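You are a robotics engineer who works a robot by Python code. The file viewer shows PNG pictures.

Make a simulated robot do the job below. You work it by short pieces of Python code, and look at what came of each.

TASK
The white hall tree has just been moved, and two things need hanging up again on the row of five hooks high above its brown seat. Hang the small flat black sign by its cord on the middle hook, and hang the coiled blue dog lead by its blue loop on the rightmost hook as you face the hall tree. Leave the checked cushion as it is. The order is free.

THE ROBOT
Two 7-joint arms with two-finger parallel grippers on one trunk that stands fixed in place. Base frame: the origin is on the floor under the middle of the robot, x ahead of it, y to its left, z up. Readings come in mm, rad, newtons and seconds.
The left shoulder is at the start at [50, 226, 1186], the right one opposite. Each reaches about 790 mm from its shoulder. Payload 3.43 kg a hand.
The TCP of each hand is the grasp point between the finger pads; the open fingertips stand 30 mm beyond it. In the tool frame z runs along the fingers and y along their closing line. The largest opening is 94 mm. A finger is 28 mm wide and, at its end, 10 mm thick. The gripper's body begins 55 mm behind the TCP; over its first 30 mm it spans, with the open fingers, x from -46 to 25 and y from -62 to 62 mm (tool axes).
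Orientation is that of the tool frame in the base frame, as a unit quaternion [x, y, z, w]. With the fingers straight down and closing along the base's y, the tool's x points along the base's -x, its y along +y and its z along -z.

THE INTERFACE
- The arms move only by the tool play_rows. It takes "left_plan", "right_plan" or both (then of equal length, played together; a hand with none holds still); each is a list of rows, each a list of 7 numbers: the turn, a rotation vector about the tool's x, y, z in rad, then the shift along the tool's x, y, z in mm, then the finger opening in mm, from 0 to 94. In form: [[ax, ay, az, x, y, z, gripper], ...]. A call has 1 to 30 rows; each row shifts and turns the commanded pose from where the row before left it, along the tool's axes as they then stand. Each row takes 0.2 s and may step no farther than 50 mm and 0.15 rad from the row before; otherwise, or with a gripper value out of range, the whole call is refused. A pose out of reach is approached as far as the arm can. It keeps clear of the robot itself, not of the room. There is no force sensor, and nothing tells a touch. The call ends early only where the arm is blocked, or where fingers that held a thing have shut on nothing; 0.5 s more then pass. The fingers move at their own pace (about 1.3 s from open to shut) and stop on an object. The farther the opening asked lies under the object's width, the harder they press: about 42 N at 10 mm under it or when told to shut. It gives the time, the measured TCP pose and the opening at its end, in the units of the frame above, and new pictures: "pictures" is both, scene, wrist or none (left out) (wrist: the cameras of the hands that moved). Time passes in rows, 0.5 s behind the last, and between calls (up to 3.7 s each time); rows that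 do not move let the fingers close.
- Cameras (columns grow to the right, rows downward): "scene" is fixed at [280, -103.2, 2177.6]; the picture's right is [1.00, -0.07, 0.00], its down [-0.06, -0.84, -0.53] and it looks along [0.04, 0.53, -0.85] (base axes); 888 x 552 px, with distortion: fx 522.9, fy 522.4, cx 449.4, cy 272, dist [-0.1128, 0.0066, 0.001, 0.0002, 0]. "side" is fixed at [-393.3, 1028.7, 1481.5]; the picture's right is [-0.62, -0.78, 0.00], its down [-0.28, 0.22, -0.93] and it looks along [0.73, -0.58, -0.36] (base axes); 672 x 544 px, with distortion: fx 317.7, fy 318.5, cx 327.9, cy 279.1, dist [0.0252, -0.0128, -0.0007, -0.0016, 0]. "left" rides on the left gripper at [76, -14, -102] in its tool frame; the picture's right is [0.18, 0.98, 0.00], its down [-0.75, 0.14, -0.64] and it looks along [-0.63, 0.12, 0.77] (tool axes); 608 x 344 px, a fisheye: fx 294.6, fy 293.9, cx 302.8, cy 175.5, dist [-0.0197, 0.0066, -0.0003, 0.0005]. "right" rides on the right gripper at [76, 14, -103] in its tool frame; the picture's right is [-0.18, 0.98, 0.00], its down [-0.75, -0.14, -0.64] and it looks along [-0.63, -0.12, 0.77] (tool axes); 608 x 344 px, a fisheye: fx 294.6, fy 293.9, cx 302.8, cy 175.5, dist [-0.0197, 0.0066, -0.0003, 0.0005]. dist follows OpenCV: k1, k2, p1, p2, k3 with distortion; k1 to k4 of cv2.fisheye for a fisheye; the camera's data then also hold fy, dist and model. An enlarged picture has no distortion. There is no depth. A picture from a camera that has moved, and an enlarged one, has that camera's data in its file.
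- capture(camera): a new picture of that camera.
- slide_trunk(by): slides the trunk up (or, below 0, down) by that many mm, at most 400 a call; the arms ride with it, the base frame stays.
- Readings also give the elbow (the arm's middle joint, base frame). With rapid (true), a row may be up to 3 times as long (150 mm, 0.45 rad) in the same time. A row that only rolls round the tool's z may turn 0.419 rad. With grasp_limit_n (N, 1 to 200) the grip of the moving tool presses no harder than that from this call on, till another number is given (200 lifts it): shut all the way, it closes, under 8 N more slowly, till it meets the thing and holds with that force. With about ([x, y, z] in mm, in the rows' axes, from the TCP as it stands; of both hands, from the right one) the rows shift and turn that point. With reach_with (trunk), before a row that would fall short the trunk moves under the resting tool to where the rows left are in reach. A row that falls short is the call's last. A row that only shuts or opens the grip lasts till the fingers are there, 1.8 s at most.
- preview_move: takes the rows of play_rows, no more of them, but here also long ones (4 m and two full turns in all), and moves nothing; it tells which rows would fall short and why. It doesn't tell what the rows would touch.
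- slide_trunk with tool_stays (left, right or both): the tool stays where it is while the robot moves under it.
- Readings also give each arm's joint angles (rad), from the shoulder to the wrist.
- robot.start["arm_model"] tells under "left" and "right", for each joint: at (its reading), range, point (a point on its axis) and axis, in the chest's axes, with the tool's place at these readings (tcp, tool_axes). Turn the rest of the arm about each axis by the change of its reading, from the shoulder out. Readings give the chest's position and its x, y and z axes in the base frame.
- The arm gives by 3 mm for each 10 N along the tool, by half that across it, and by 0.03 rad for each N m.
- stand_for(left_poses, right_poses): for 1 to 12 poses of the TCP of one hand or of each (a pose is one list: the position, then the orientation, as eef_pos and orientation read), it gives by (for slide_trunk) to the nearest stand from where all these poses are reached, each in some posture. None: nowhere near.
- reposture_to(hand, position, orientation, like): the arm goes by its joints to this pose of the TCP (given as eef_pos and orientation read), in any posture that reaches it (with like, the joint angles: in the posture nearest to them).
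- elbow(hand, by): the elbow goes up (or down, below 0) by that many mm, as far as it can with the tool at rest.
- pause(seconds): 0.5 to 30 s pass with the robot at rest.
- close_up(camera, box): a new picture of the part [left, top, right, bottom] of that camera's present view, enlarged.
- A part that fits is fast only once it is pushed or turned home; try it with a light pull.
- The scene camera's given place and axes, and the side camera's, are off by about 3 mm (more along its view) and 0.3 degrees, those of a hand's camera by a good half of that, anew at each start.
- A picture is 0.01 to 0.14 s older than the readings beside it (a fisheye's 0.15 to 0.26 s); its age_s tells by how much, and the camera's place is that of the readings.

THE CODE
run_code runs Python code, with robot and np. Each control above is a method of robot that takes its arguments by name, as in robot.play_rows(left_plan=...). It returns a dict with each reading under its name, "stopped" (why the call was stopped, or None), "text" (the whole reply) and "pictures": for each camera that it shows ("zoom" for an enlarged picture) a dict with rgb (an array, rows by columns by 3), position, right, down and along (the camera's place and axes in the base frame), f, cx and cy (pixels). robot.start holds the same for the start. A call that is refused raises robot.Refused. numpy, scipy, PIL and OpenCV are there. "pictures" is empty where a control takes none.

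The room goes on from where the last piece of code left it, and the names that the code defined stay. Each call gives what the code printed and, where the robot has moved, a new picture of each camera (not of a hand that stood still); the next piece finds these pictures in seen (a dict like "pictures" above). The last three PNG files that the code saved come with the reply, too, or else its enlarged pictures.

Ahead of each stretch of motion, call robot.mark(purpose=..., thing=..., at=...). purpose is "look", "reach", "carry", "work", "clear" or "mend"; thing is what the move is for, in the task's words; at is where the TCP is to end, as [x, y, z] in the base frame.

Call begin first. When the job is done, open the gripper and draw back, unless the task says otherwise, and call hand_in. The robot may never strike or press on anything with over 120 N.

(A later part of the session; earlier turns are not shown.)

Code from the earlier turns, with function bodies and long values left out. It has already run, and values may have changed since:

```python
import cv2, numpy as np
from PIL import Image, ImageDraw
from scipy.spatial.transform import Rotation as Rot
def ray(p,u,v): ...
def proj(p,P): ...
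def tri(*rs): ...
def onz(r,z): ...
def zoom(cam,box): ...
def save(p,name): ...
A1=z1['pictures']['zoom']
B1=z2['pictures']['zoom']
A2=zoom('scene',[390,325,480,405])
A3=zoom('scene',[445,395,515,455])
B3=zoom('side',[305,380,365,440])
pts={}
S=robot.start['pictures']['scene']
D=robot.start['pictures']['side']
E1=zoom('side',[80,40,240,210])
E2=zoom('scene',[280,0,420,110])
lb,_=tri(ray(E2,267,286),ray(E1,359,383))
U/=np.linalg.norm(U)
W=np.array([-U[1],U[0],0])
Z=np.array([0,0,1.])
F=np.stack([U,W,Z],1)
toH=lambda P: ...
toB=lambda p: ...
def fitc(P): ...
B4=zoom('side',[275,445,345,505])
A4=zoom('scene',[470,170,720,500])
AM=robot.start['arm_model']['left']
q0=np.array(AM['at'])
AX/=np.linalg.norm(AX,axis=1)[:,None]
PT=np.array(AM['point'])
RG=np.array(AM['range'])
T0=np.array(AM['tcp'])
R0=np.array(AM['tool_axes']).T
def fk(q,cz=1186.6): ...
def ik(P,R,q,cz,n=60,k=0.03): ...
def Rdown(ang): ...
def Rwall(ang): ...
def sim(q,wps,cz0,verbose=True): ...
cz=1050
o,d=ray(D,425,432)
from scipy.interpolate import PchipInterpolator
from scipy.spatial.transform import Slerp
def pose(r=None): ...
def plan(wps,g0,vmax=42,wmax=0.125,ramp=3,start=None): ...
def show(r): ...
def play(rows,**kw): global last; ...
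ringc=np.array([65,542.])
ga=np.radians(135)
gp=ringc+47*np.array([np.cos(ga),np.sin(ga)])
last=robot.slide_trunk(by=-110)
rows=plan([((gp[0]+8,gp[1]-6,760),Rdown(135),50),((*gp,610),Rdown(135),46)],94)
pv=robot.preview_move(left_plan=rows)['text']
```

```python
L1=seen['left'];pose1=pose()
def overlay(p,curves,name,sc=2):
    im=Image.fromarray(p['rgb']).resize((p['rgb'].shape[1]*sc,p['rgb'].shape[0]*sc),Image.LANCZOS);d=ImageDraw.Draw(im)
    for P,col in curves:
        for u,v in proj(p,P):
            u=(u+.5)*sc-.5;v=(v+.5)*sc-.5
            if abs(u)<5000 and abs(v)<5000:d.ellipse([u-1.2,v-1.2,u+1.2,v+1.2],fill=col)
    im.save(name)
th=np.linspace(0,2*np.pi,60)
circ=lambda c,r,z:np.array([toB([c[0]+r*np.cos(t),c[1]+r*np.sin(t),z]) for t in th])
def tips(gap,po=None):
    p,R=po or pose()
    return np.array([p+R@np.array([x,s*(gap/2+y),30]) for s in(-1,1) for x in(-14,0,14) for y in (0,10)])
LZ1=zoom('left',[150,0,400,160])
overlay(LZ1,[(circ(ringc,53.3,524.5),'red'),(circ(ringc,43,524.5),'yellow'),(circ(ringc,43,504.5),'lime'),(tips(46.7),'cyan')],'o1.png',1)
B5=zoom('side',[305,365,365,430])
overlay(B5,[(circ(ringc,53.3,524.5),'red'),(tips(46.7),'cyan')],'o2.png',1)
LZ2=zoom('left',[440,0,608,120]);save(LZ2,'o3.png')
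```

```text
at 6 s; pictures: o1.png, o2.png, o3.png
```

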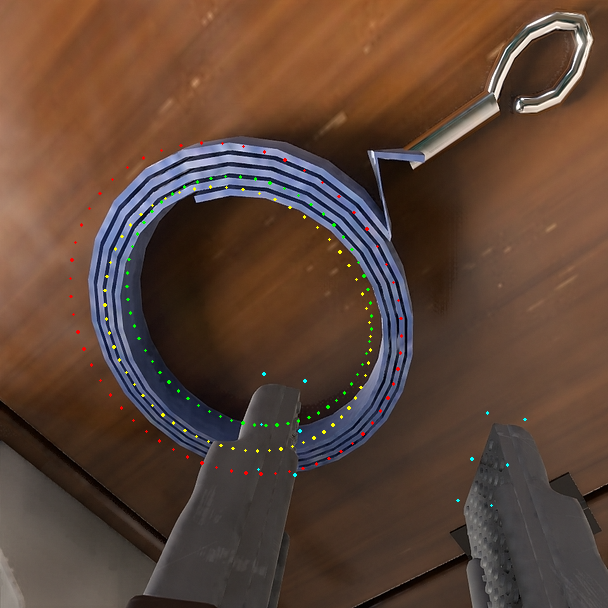

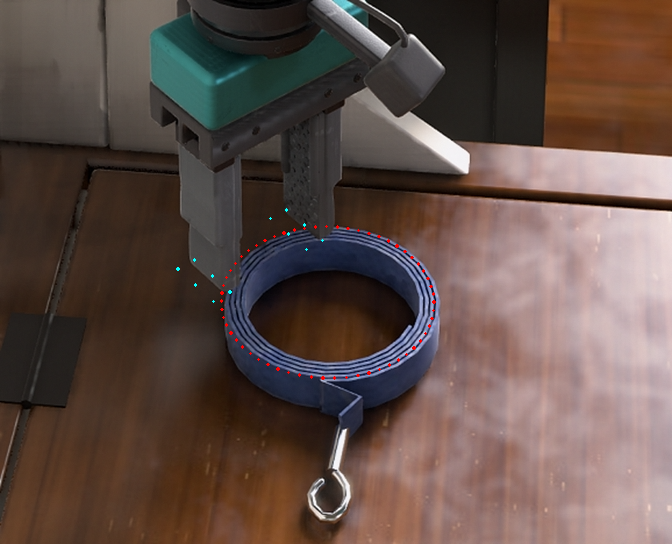

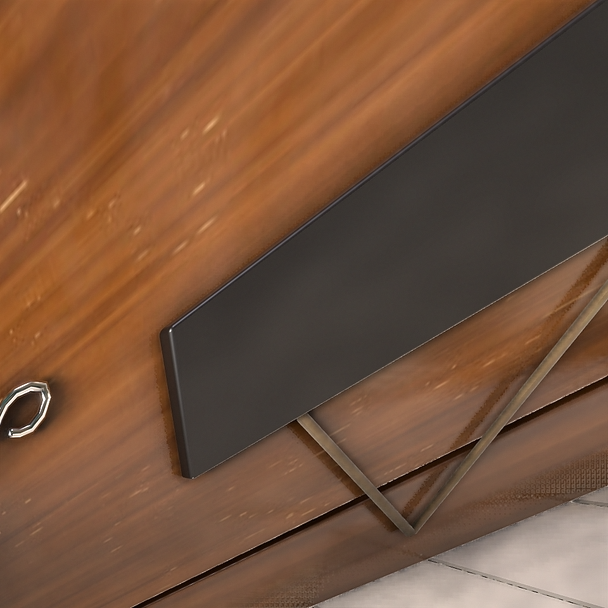

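```python
for n,a,b,c in [('inner end',(A3,410,377),(B3,415,216),(LZ1,195,200)),('fold',(A3,340,242),(B3,363,293),(LZ1,370,151)),('fold2',(A3,393,213),(B3,319,276),(LZ1,388,236)),
   ('sign ff',(A2,523,483),(B1,381,259),(LZ2,171,330)),('sign fw',(A2,613,380),(B1,298,252),(LZ2,190,478)),('cordR',(A2,541,317),(B4,327,23),(LZ2,302,419))]:
    ra,rb,rc=ray(*a),ray(*b),ray(*c)
    print(n,'all',toH(tri(ra,rb,rc)[0]),'scene+wrist',toH(tri(ra,rc)[0]),np.round(tri(ra,rc)[1],1),'side+wrist',toH(tri(rb,rc)[0]),np.round(tri(rb,rc)[1],1))
print('apex',toH(tri(ray(A2,591,100),ray(LZ2,414,532))[0]))
op=[(90,280),(100,228),(131,180),(189,148),(245,143),(305,162),(358,205),(397,268),(413,335),(401,405),(365,447),(320,469),(165,436),(125,396),(99,343)]
for z in (518,521,524,527):
    print(z,fitc([toH(onz(ray(LZ1,*a),z)) for a in op]))
for z in (506,509,512,515):
    a,b=toH(onz(ray(LZ2,171,330),z)),toH(onz(ray(LZ2,190,478),z));print(z,a,b,np.linalg.norm(a-b))
```

```text
inner end all [ 50.591 503.103 524.036] scene+wrist [ 50.761 505.188 516.768] [0.2 0.2] side+wrist [ 47.381 502.79  527.989] [2.7 2.7]
fold all [  1.475 522.528 525.004] scene+wrist [  0.993 525.146 516.283] [0.6 0.6] side+wrist [ -0.09  521.893 526.707] [2.1 2.1]
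fold2 all [  9.062 542.708 525.471] scene+wrist [  8.782 546.123 515.478] [0.3 0.3] side+wrist [  7.168 541.795 527.648] [1.9 1.9]
sign ff all [-110.675  543.989  514.299] scene+wrist [-108.974  544.851  518.761] [0.7 0.7] side+wrist [-111.374  543.348  514.436] [2.9 2.9]
sign fw all [-111.058  611.251  513.87 ] scene+wrist [-112.001  613.763  511.127] [0.6 0.6] side+wrist [-111.101  610.163  513.764] [1.6 1.6]
cordR all [-160.612  613.771  511.227] scene+wrist [-158.736  614.42   515.017] [0.1 0.1] side+wrist [-161.252  612.917  511.39 ] [3.2 3.2]
apex [-218.095  719.833  512.526]
518 (array([ 63.872, 546.428]), np.float64(54.95191607568718))
521 (array([ 62.686, 545.894]), np.float64(54.10082806212603))
524 (array([ 61.499, 545.359]), np.float64(53.24974004856529))
527 (array([ 60.313, 544.825]), np.float64(52.39865203499999))
506 [-115.651  547.77   506.   ] [-114.89   615.865  506.   ] 68.09964483175546
509 [-114.15   547.247  509.   ] [-113.4    614.349  509.   ] 67.10645603984834
512 [-112.649  546.724  512.   ] [-111.91   612.833  512.   ] 66.11326724794145
515 [-111.148  546.201  515.   ] [-110.42   611.317  515.   ] 65.12007845603445
at 6 s; pictures: none, as the robot has not moved
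```

```python
ringc=np.array([62.5,545.]);gp=ringc+47*np.array([np.cos(ga),np.sin(ga)])
A5=zoom('scene',[445,375,525,455])
LZ1b=zoom('left',[220,100,480,260])
robot.mark(purpose='reach',thing='coiled blue dog lead',at=toB([*gp,538]).tolist())
rows=plan([((*gp,538),Rdown(135),40)],46,vmax=30,ramp=2)
play(rows);pose2=pose()
LZ3=zoom('left',[130,30,480,240]);B6=zoom('side',[305,375,365,435]);LZ4=zoom('left',[440,40,608,220])
save(LZ3,'o1.png');save(B6,'o2.png');save(LZ4,'o3.png')
```

```text
t 7.1 stopped None TCP hall [ 32.476 578.364 549.4  ] gap 39.7 
q [1.1, 0.785, -2.063, 1.065, -1.466, 0.688, -2.826] elbow [-127.192  477.37   963.7  ] chest [-1.5, -1.4, 1075.9]
[[-0.705 -0.709  0.007]
 [-0.709  0.705 -0.001]
 [-0.004 -0.006 -1.   ]]
at 7 s; pictures: scene, left, side, o1.png, o2.png, o3.png
```

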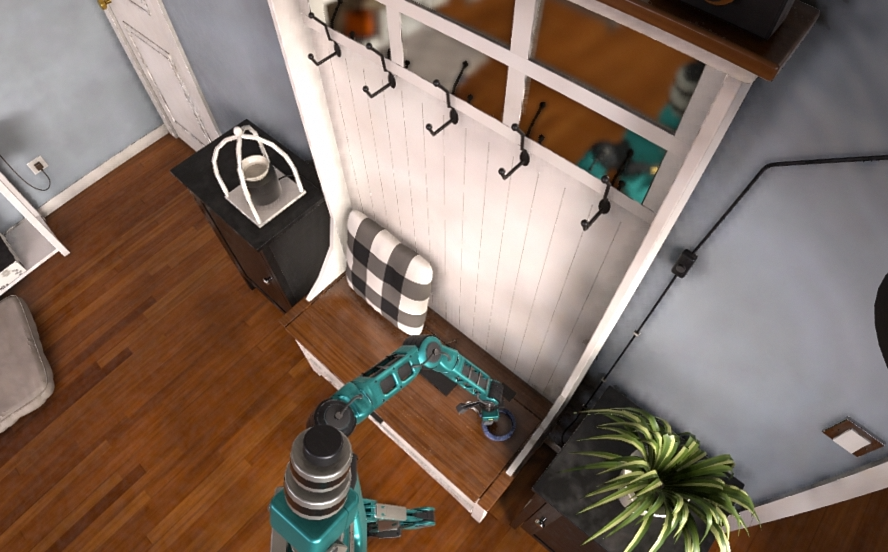

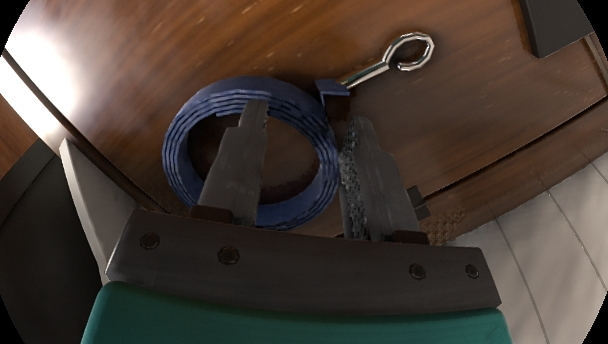

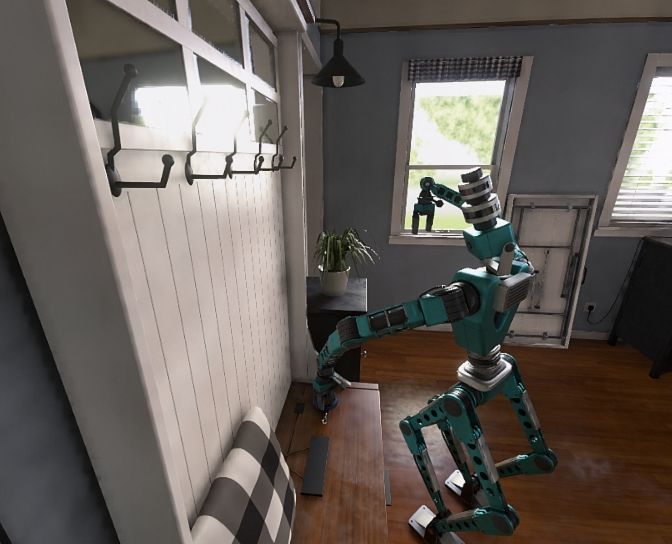

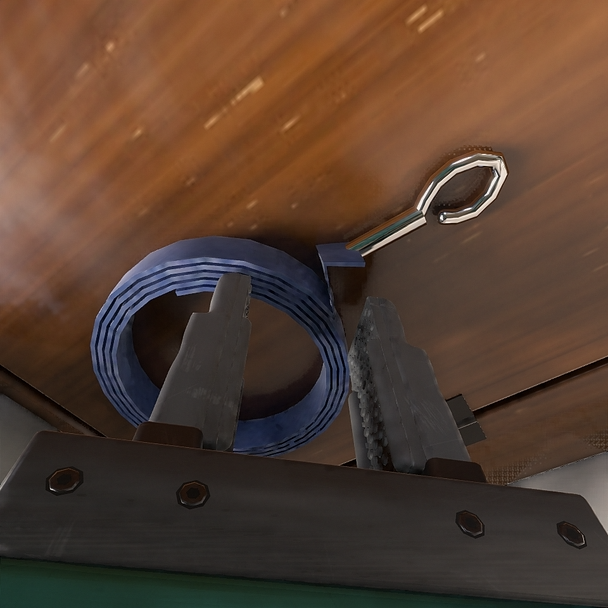

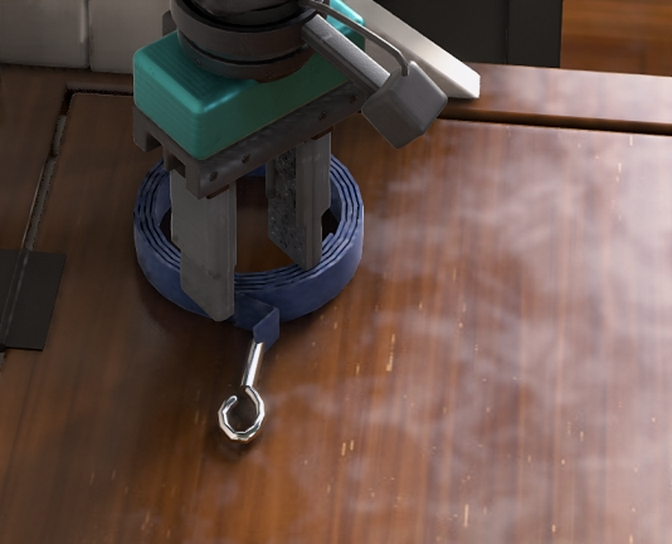

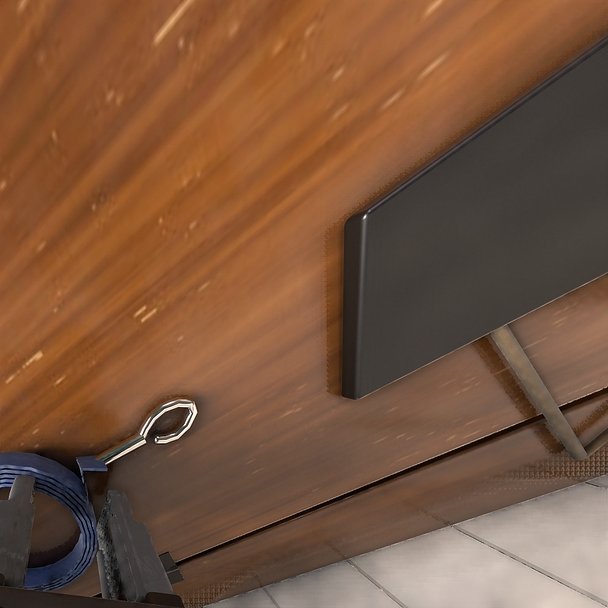

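```python
print(np.array(rows));print(last['text'])
c=robot.capture(camera='left');print(c['text']);print({a:b for a,b in c['pictures']['left'].items() if a!='rgb'})
print({a:b for a,b in LZ3.items() if a!='rgb'})
A6=zoom('scene',[445,375,525,455])
overlay(A5,[(circ(ringc,53.3,524.5),'red'),(tips(46.7,pose1),'cyan')],'o1.png',1)
overlay(A6,[(circ(ringc,53.3,524.5),'red'),(tips(39.7),'cyan')],'o2.png',1)
overlay(B6,[(circ(ringc,53.3,524.5),'red'),(tips(39.7),'cyan')],'o3.png',1)
```

```text
[[-0.001 -0.001 -0.    -0.194  0.329 11.881 45.   ]
 [-0.001 -0.002 -0.    -0.365  0.642 23.763 43.   ]
 [-0.001 -0.002 -0.    -0.317  0.61  23.765 41.   ]
 [-0.001 -0.001 -0.    -0.135  0.289 11.883 40.   ]]
t: 7.1
left_eef_pos: [433.0, 384.8, 549.4]
left_orientation: [0.0, 1.0, -0.003, 0.002]
left_finger_gap: 39.7
left_joint angles: [1.1, 0.785, -2.063, 1.065, -1.466, 0.688, -2.826]
left_elbow: [248.8, 426.8, 963.7]
right_eef_pos: [480.7, -227.9, 1182.9]
right_orientation: [0.0, 1.0, 0.002, 0.002]
right_finger_gap: 94.2
right_joint angles: [2.232, 0.56, -1.688, 1.145, -1.141, 2.011, -2.492]
right_elbow: [260.2, -370.2, 1237.8]
left joints allow a turn about the tool's z of: [0.175, -5.934]
trunk travel left (down, up): [-104.0, 163.0]
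chest position: [-1.5, -1.4, 1075.9]
chest axes: [[1.0, 0.0, 0.0027], [0.0, 1.0, 0.0022], [-0.0027, -0.0022, 1.0]]
taken
{'position': array([355.7, 371. , 652. ]), 'right': array([-0.183,  0.983, -0.006]), 'down': array([0.752, 0.144, 0.643]), 'along': array([ 0.633,  0.113, -0.766]), 'f': 294.6, 'cx': 302.8, 'cy': 175.5, 'fy': 293.9, 'dist': array([-0.02 ,  0.007, -0.   ,  0.001]), 'model': 'fisheye', 'age_s': 0.209}
{'position': array([355.7, 371. , 652. ]), 'right': array([-0.183,  0.983, -0.006]), 'down': array([0.752, 0.144, 0.643]), 'along': array([ 0.633,  0.113, -0.766]), 'f': 399.4, 'cx': 298.8, 'cy': 379.6, 'age_s': 0.209}
at 7 s; pictures: o1.png, o2.png, o3.png
```

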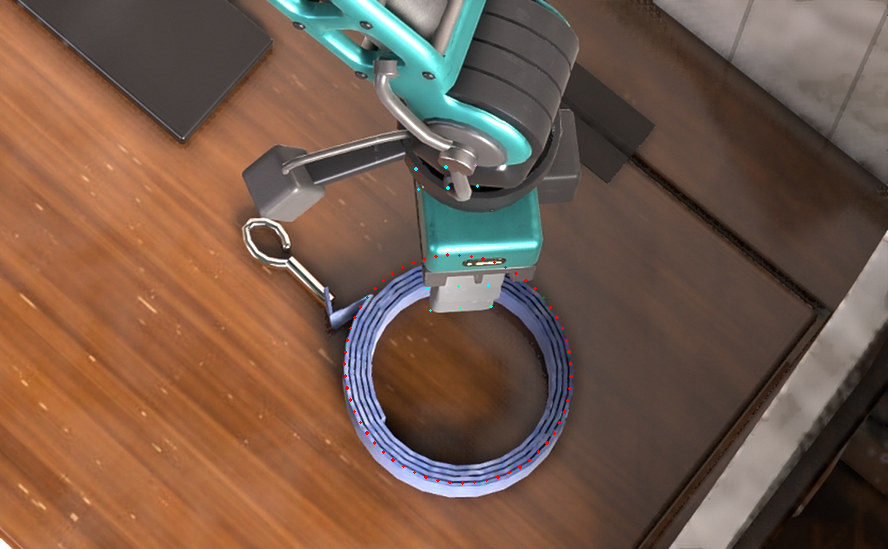

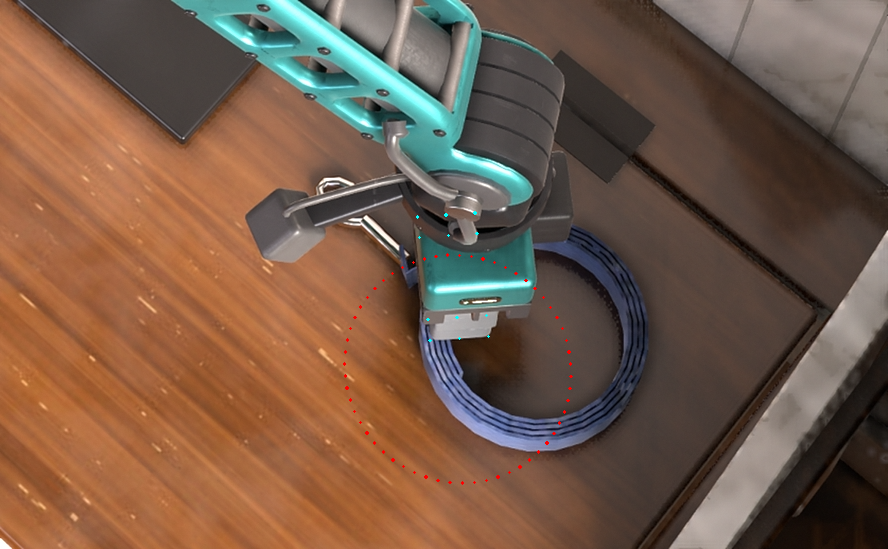

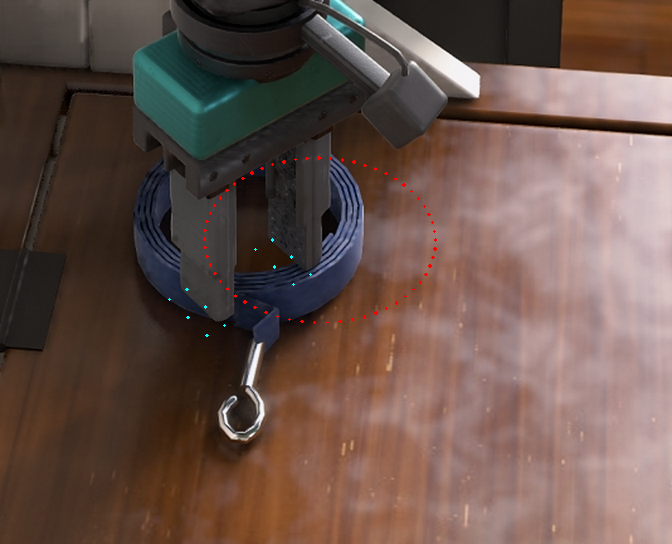

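```python
d1=toH(onz(ray(B6,278,307),524)-onz(ray(B3,363,293),524));d2=toH(onz(ray(B6,241,416),510)-onz(ray(B3,329,404),510));d3=toH(onz(ray(A6,461,374),524)-onz(ray(A5,385,417),524))
d4=toH(onz(ray(A6,534,450),504)-onz(ray(A5,459,497),504))
print(d1,d2,d3,d4)
ringc=np.array([62.5,545.])+((d3+d4)/2)[:2];print(ringc)
GA=140;ga=np.radians(GA);gp=ringc+47*np.array([np.cos(ga),np.sin(ga)])
h=toH(pose()[0])
robot.mark(purpose='mend',thing='coiled blue dog lead',at=toB([*gp,578]).tolist())
rows=plan([((h[0],h[1],576),Rdown(135),43),((*gp,584),Rdown(GA),46)],40,vmax=22,ramp=1)
print(np.array(rows));play(rows);print(gp)
```

```text
[14.522 39.353  0.   ] [13.998 39.654  0.   ] [14.179 38.961  0.   ] [12.997 40.062  0.   ]
[ 76.088 584.511]
[[ -0.002   0.002   0.001  -0.053  -0.079 -13.191  41.169]
 [ -0.004   0.002  -0.025  -3.875   2.434 -17.263  43.929]
 [  0.      0.     -0.04  -16.513  10.172  -3.619  45.302]
 [  0.      0.     -0.02  -11.486   6.458  -0.527  46.   ]]
t 8.3 stopped None TCP hall [ 38.606 611.616 571.7  ] gap 44.9 
q [1.136, 0.775, -2.021, 0.979, -1.414, 0.773, -2.847] elbow [-122.045  482.687  969.8  ] chest [0.1, 0.7, 1074.2]
[[-0.648 -0.762 -0.003]
 [-0.762  0.648  0.008]
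 [-0.004  0.008 -1.   ]]
[ 40.084 614.722]
at 8 s; pictures: scene, left, side
```

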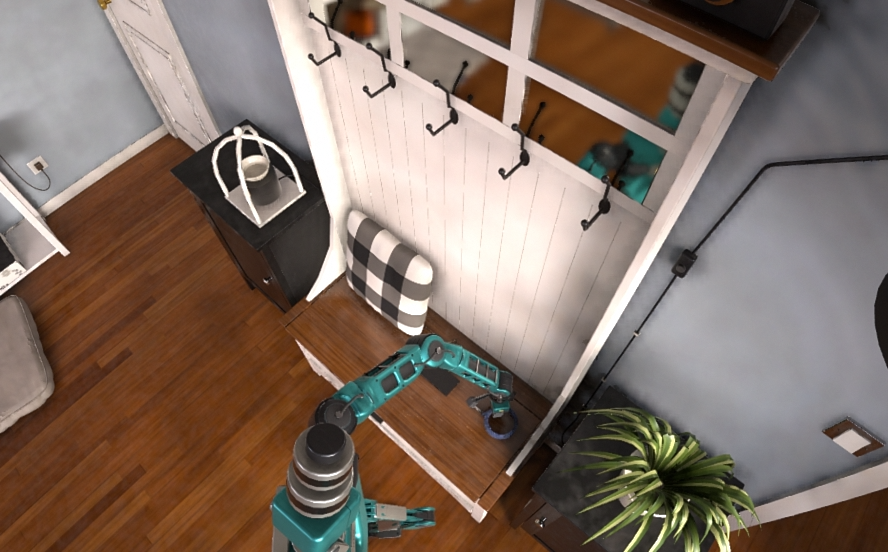

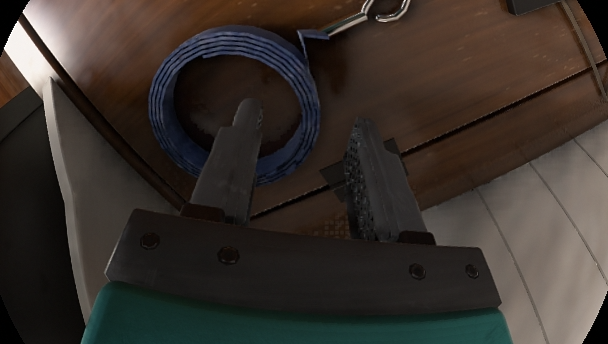

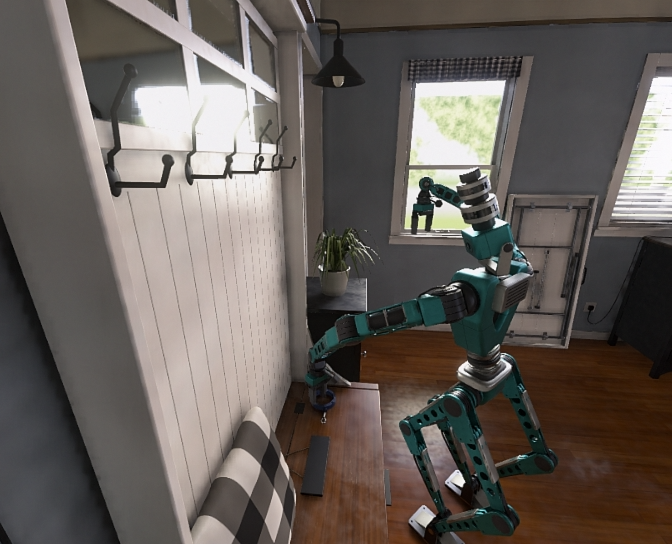

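```python
pose3=pose()
LZ5=zoom('left',[130,0,440,200]);B7=zoom('side',[305,375,365,435]);A7=zoom('scene',[445,375,525,455])
overlay(LZ5,[(circ(ringc,53.3,524.5),'red'),(circ(ringc,43,524.5),'yellow'),(circ(ringc,43,504.5),'lime'),(tips(44.9),'cyan'),(tips(44.9)-[0,0,17],'magenta')],'o1.png',1)
overlay(A7,[(circ(ringc,53.3,524.5),'red'),(tips(44.9),'cyan')],'o2.png',1)
overlay(B7,[(circ(ringc,53.3,524.5),'red'),(tips(44.9),'cyan')],'o3.png',1)
```

```text
at 8 s; pictures: o1.png, o2.png, o3.png
```

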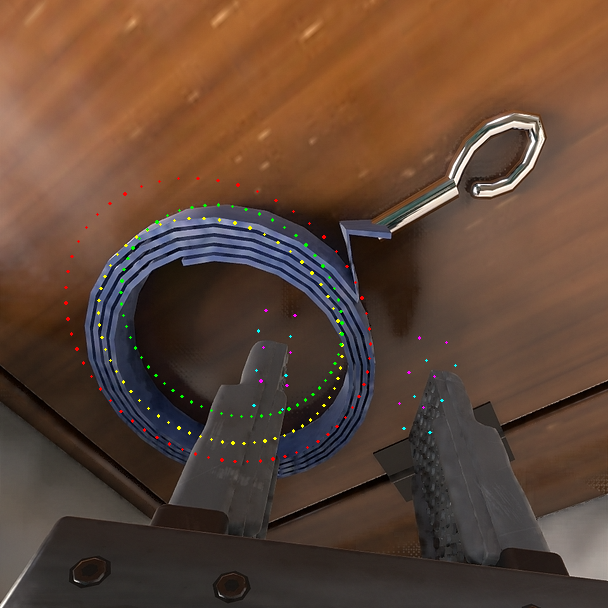

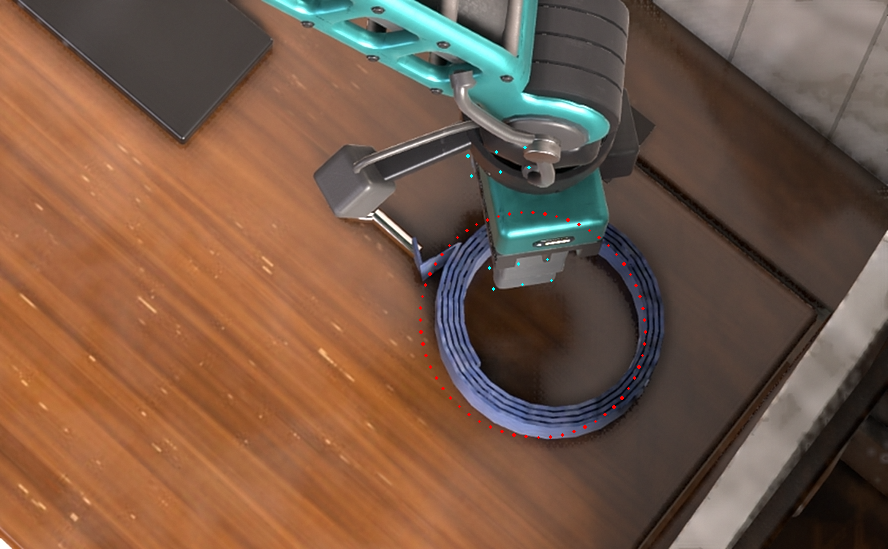

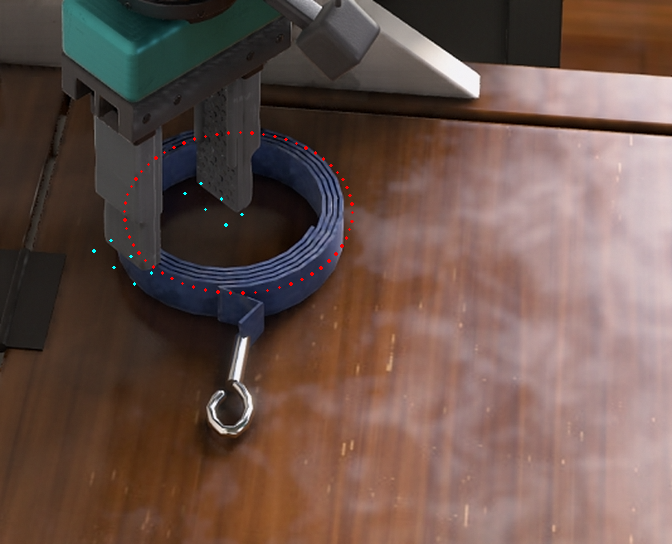

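```python
d1=toH(onz(ray(B7,262,301),524)-onz(ray(B6,278,307),524));d3=toH(onz(ray(A7,478,362),524)-onz(ray(A6,461,374),524));print(d1,d3)
ringc=ringc+((d1+d3)/2)[:2];gp=ringc+47*np.array([np.cos(ga),np.sin(ga)]);print(ringc,gp)
robot.mark(purpose='reach',thing='coiled blue dog lead',at=toB([*gp,538]).tolist())
rows=plan([((*gp,538),Rdown(GA),45)],45,vmax=14,ramp=1)
rows+=[[0,0,0,0,0,0,0]]
play(rows,grasp_limit_n=40);pose4=pose()
LZ6=zoom('left',[130,30,480,240]);B8=zoom('side',[305,375,365,435]);A8=zoom('scene',[445,375,525,455])
save(LZ6,'o1.png');overlay(A8,[(circ(ringc,53.3,524.5),'red')],'o2.png',1);overlay(B8,[(tips(last['left_finger_gap']),'cyan')],'o3.png',1)
```

```text
[2.835 7.549 0.   ] [2.497 9.654 0.   ]
[ 78.754 593.113] [ 42.75  623.324]
t 9.5 stopped None TCP hall [ 41.825 623.787 544.   ] gap 44.9 
q [0.932, 0.667, -1.696, 0.696, -1.494, 0.853, -3.019] elbow [-107.691  457.554  924.8  ] chest [0.1, -0.1, 1076.6]
[[-0.639 -0.77  -0.001]
 [-0.77   0.639 -0.001]
 [ 0.002  0.    -1.   ]]
at 10 s; pictures: scene, left, side, o1.png, o2.png, o3.png
```

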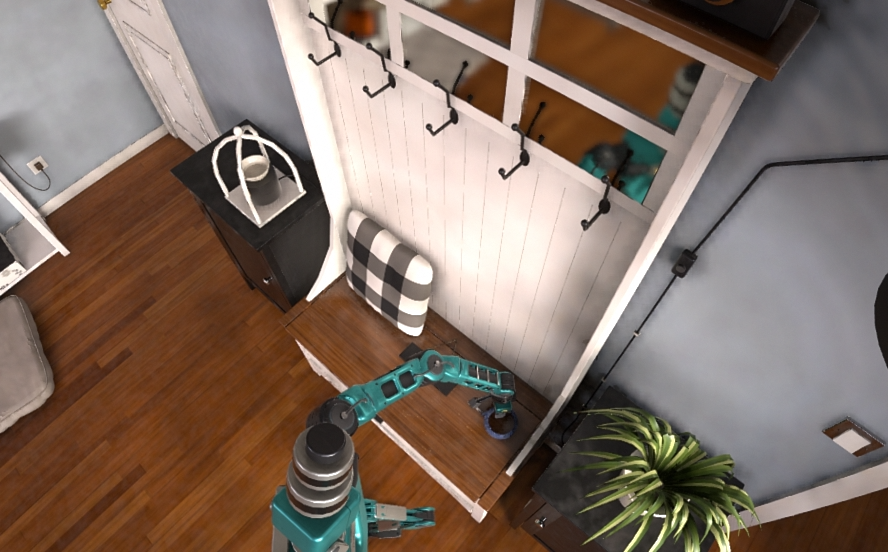

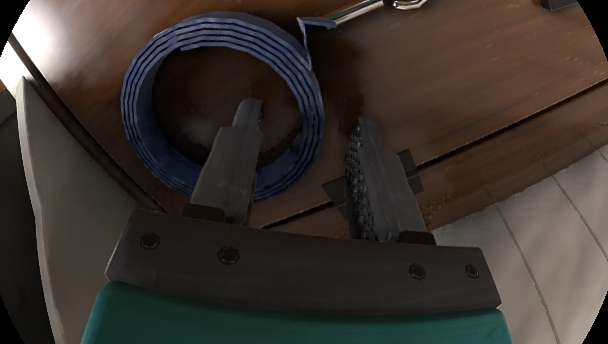

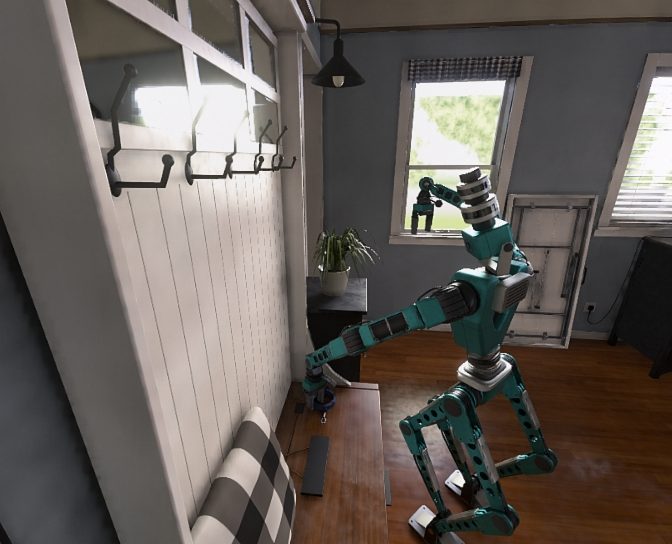

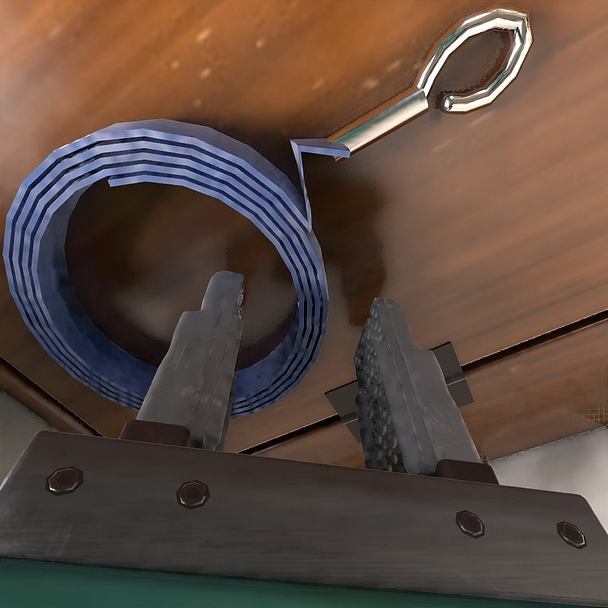

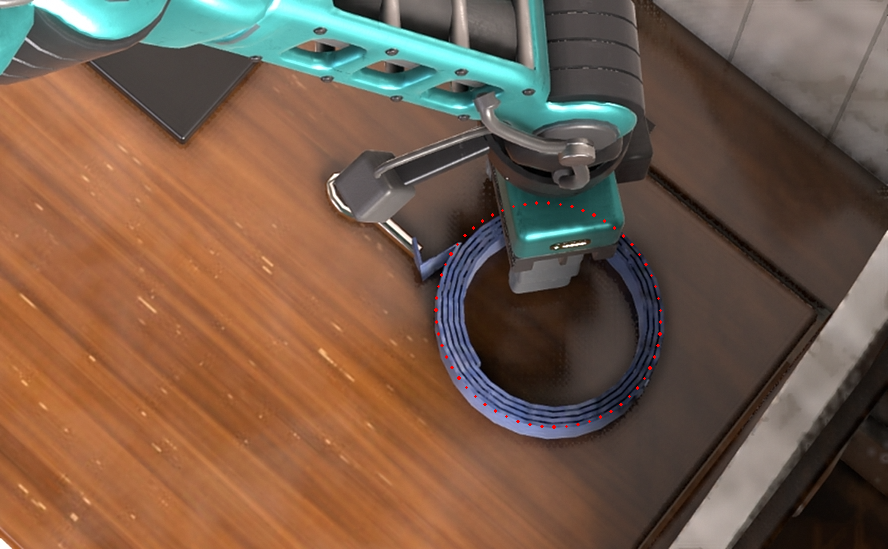

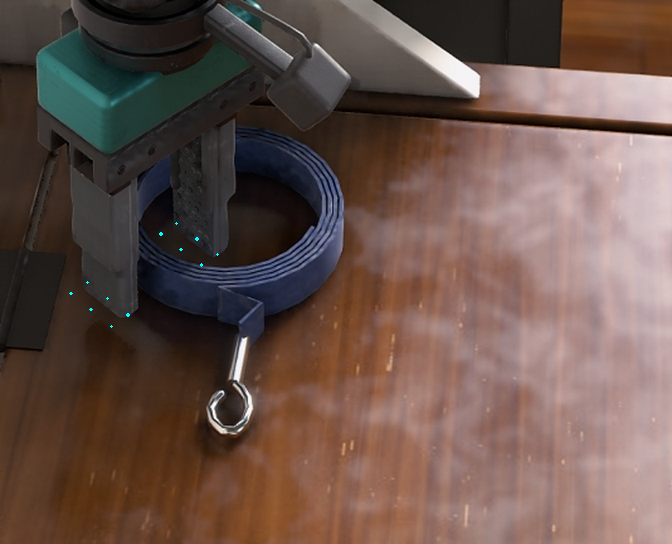

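```python
print(last['text']);print(np.array(rows))
print(robot.preview_move(left_plan=[[0,0,0,0,0,6,45]])['text'])
for G2 in (146,150):
    g2=ringc+47*np.array([np.cos(np.radians(G2)),np.sin(np.radians(G2))])
    rows2=plan([((*g2,538),Rdown(G2),45)],45,vmax=14,ramp=1);print(np.array(rows2));print(robot.preview_move(left_plan=rows2)['text'])
for n,a,b in [('inner end',(LZ5,183,264),(LZ6,109,185)),('fold',(LZ5,341,221),(LZ6,291,140)),('fold2',(LZ5,357,300),(LZ6,309,231)),('end',(LZ5,390,232),(LZ6,349,150))]:
    P,e=tri(ray(*a),ray(*b));print(n,toH(P),e)
```

```text
t: 9.5
left_eef_pos: [471.8, 410.2, 544.0]
left_orientation: [-0.045, 0.999, 0.0, -0.001]
left_finger_gap: 44.9
left_joint angles: [0.932, 0.667, -1.696, 0.696, -1.494, 0.853, -3.019]
left_elbow: [248.5, 399.0, 924.8]
left hand out of reach, approached as far as the arm can: row 4 (row 4: joint 7 at its end (1 is at the shoulder); short by 4.0 mm and 0.0 rad)
right_eef_pos: [482.8, -225.2, 1181.4]
right_orientation: [0.0, 1.0, 0.0, 0.001]
right_finger_gap: 94.2
right_joint angles: [2.232, 0.559, -1.686, 1.143, -1.141, 2.011, -2.492]
right_elbow: [262.2, -371.3, 1238.0]
left joints allow a turn about the tool's z of: [0.0, -5.934]
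trunk travel left (down, up): [-104.0, 163.0]
chest position: [0.1, -0.1, 1076.6]
chest axes: [[1.0, 0.0, 0.0001], [0.0, 1.0, -0.0001], [-0.0001, 0.0001, 1.0]]
[[ 0.002  0.001 -0.001 -2.292  0.832  6.757 45.   ]
 [ 0.002  0.001 -0.002 -3.448  1.26  10.13  45.   ]
 [ 0.002  0.001 -0.002 -3.464  1.277 10.123 45.   ]
 [ 0.002  0.001 -0.001 -2.32   0.863  6.743 45.   ]
 [ 0.     0.     0.     0.     0.     0.     0.   ]]
every row is in reach
[[ 0.    -0.001 -0.05   2.334 -0.619  3.005 45.   ]
 [ 0.    -0.001 -0.05   2.365 -0.502  3.002 45.   ]]
every row is in reach
[[ 0.    -0.001 -0.048  2.263 -0.479  1.719 45.   ]
 [ 0.    -0.001 -0.072  3.426 -0.554  2.576 45.   ]
 [ 0.    -0.001 -0.048  2.306 -0.203  1.716 45.   ]]
every row is in reach
inner end [ 84.694 556.897 484.189] [1.3822524561852199, 1.3822524561851637]
fold [ 17.15  572.612 509.453] [2.3641284650895114, 2.364128465089465]
fold2 [ 15.303 577.442 574.229] [2.464978026268796, 2.4649780262687035]
end [  3.314 568.818 575.304] [2.1749130752890835, 2.174913075289207]
at 10 s; pictures: scene, side
```

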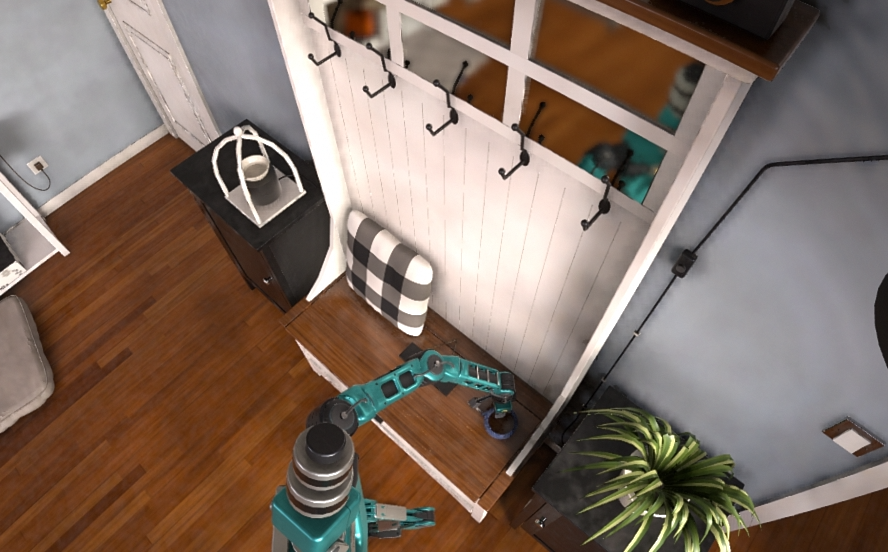

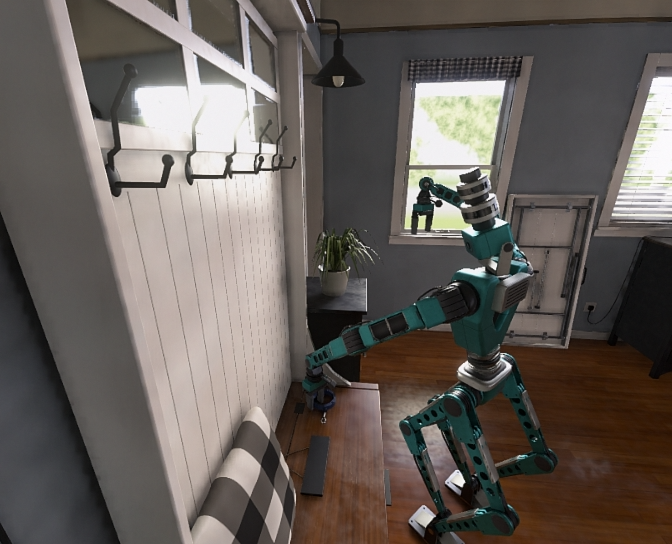

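```python
GA=148;ga=np.radians(GA);gp=ringc+47*np.array([np.cos(ga),np.sin(ga)])
robot.mark(purpose='reach',thing='coiled blue dog lead',at=toB([*gp,538]).tolist())
rows=plan([((*gp,540.5),Rdown(GA),38)],45,vmax=14,ramp=1)+[[0,0,0,0,0,0,0]]
play(rows,grasp_limit_n=40);pose4=pose()
LZ6=zoom('left',[110,0,480,240]);B8=zoom('side',[305,375,365,435]);A8=zoom('scene',[445,375,525,455])
save(LZ6,'o1.png');overlay(A8,[(circ(ringc,53.3,524.5),'red')],'o2.png',1);overlay(B8,[(tips(last['left_finger_gap']),'cyan')],'o3.png',1)
```

```text
t 11.0 stopped None TCP hall [ 38.52  617.201 539.   ] gap 17.3 
q [0.927, 0.684, -1.71, 0.737, -1.506, 0.836, -2.85] elbow [-108.825  458.258  923.6  ] chest [0.2, -0.1, 1076.5]
[[-0.526 -0.85  -0.003]
 [-0.85   0.526 -0.   ]
 [ 0.002  0.002 -1.   ]]
at 11 s; pictures: scene, left, side, o1.png, o2.png, o3.png
```

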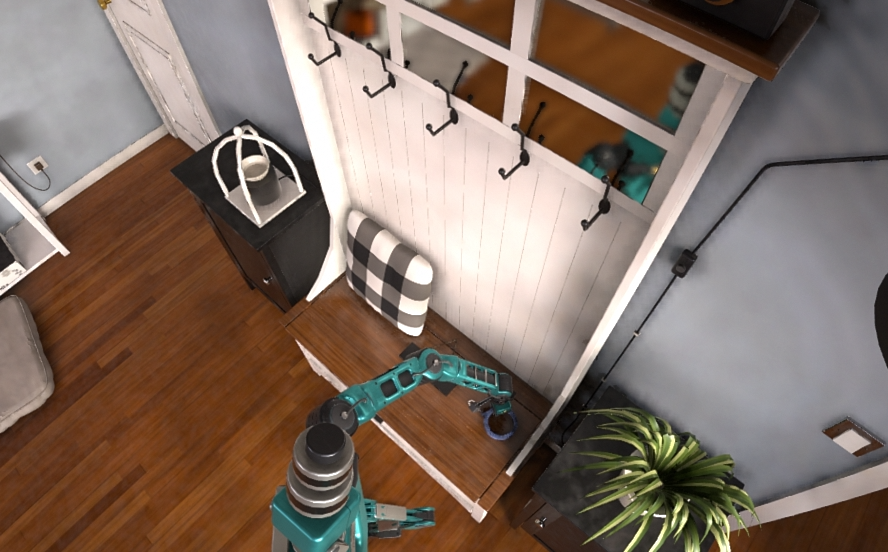

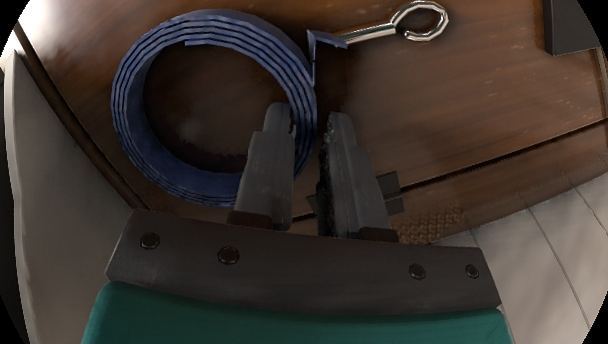

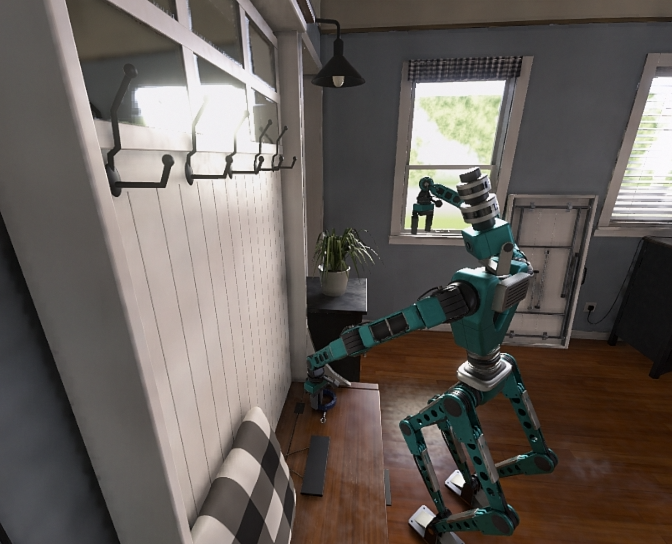

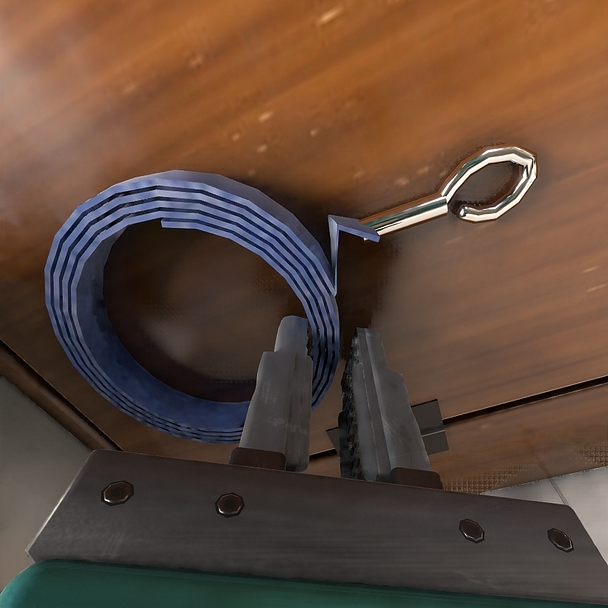

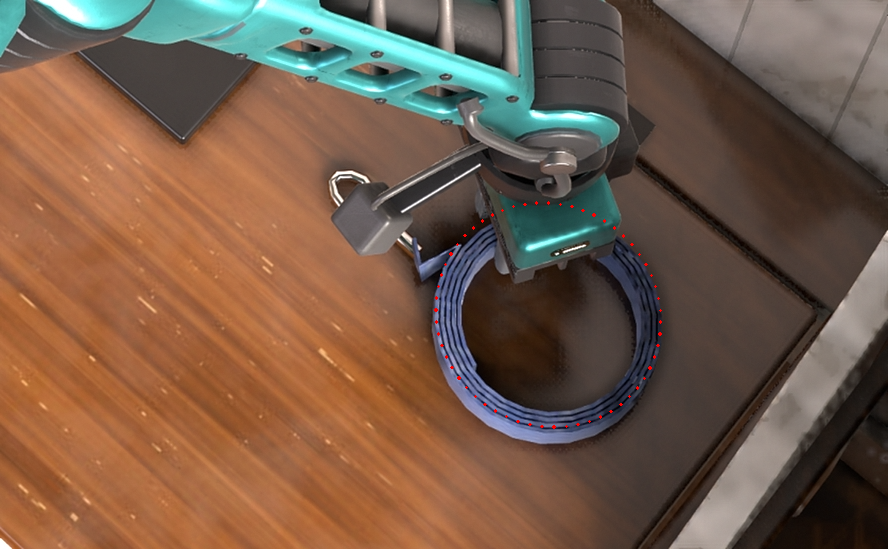

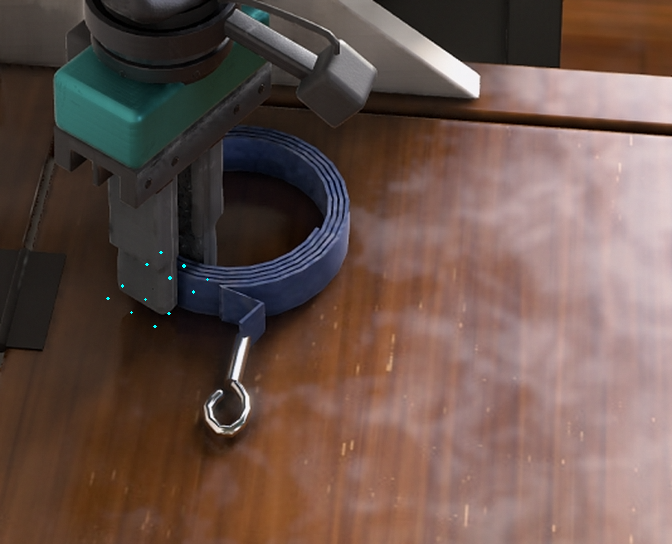

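```python
RH=Rwall(234);ct=np.array([0,-47,24.5])
tcp_for=lambda c,R=RH:toH(toB(c)-R@ct)
print(tcp_for((88.5,630,1460)),tcp_for((88.5,714,1415)))
robot.mark(purpose='carry',thing='coiled blue dog lead',at=toB(tcp_for((88.5,714,1415))).tolist())
h=toH(pose()[0])
rows=plan([((h[0],h[1]-2,570),Rdown(GA),0),((h[0],h[1]-12,630),Rdown(GA),0)],0,vmax=35,ramp=2)
pv=robot.preview_move(left_plan=rows)['text'];print(len(rows),pv)
if 'every row' in pv: play(rows)
LZ7=zoom('left',[110,0,480,240]);save(LZ7,'o1.png')
```

```text
[  60.874  605.5   1421.976] [  60.874  689.5   1376.976]
5 every row is in reach
t 12.5 stopped None TCP hall [ 38.127 606.028 629.6  ] gap 17.6 
q [1.119, 0.948, -1.756, 1.232, -1.66, 0.962, -2.587] elbow [-169.561  482.273  988.2  ] chest [0.3, 0.0, 1076.5]
[[-0.536 -0.844  0.001]
 [-0.844  0.536  0.004]
 [-0.004  0.002 -1.   ]]
at 12 s; pictures: scene, left, side, o1.png
```

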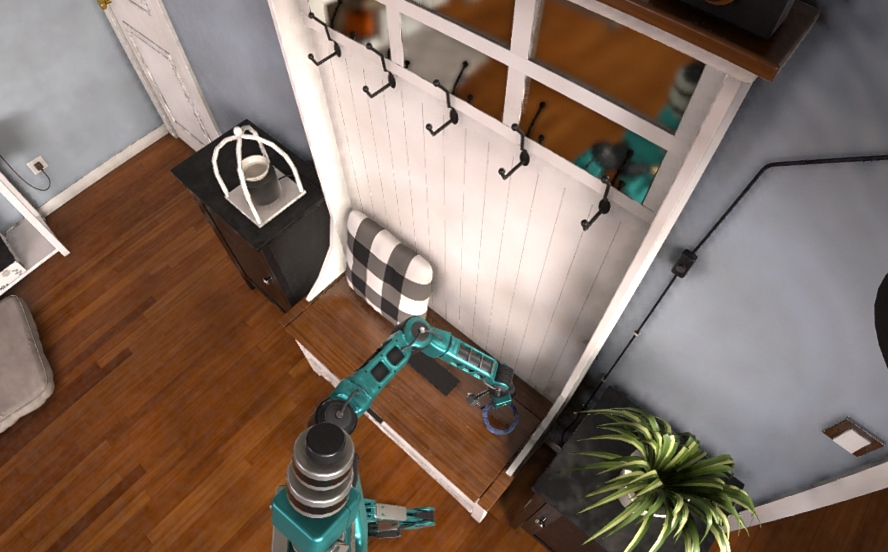

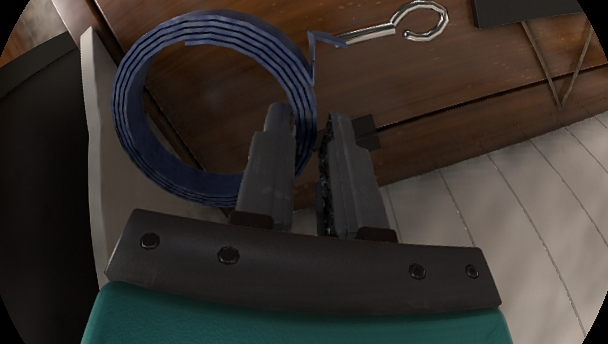

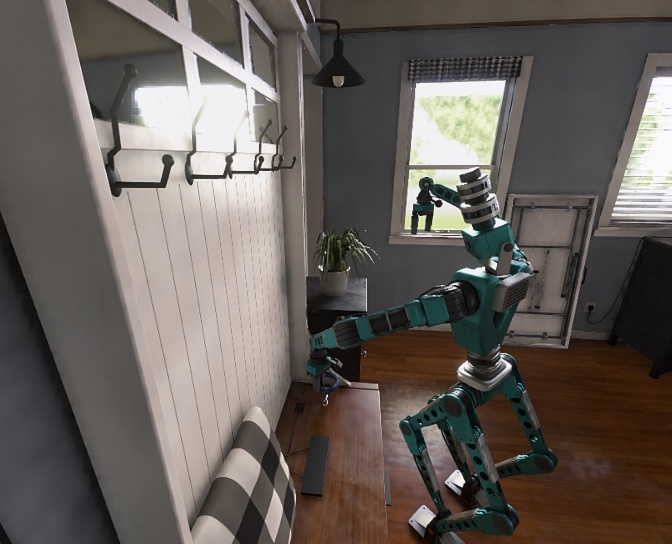

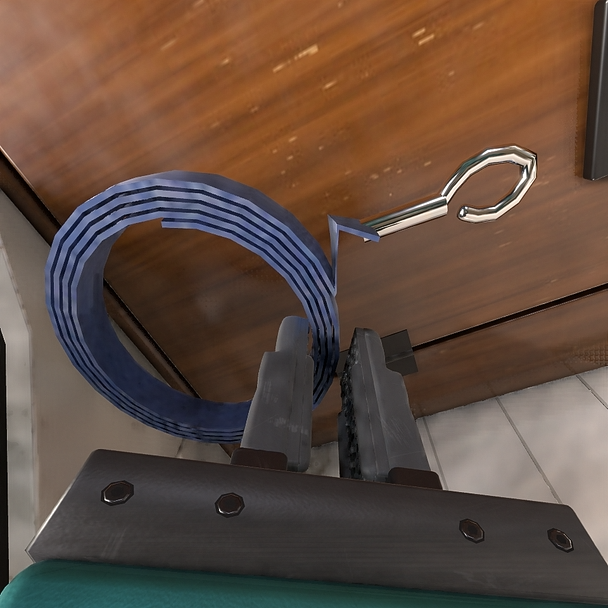

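```python
def intool(pic,uv,zt,po=None):
    p,R=po or pose();o,d=ray(pic,*uv);o=R.T@(o-p);d=R.T@d;return o+d*(zt-o[2])/d[2]
op=[(45,277),(52,235),(80,203),(123,185),(181,181),(240,202),(296,245),(328,300),(339,345),(327,390),(200,440),(150,427),(103,392),(60,338)]
for zt in (10,14.5,18):
    c,r=fitc([intool(LZ7,a,zt) for a in op]);print(zt,c,r)
c,r=fitc([intool(LZ7,a,14.5) for a in op]);ct=np.array([*c,24.5])
cl=intool(LZ7,(489,183),27);print(cl,F.T@RH@(cl-ct))
def tcp_for(c,R=None):
    R=RH if R is None else R
    return toH(toB(c)-R@ct)
rows=plan([(tcp_for((88.5,615,1461)),RH,0)],0,vmax=42,ramp=3)
for mode in (0,1):
    p,R=pose()
    for r in rows:
        R2=R@Rot.from_rotvec(r[:3]).as_matrix();p=p+(R2 if mode else R)@r[3:6];R=R2
    print(mode,toH(p))
print(len(rows),robot.preview_move(left_plan=rows)['text'])
```

```text
10 [  2.662 -46.189] 51.227129707174704
14.5 [ -0.274 -47.475] 53.27545024576868
18 [ -2.558 -48.475] 54.86858844245284
[68.633 40.882 27.   ] [   3.813    2.5   -111.985]
0 [  60.817  590.5   1422.431]
1 [  18.36   543.188 1420.097]
22 every row is in reach
at 12 s; pictures: scene, side
```

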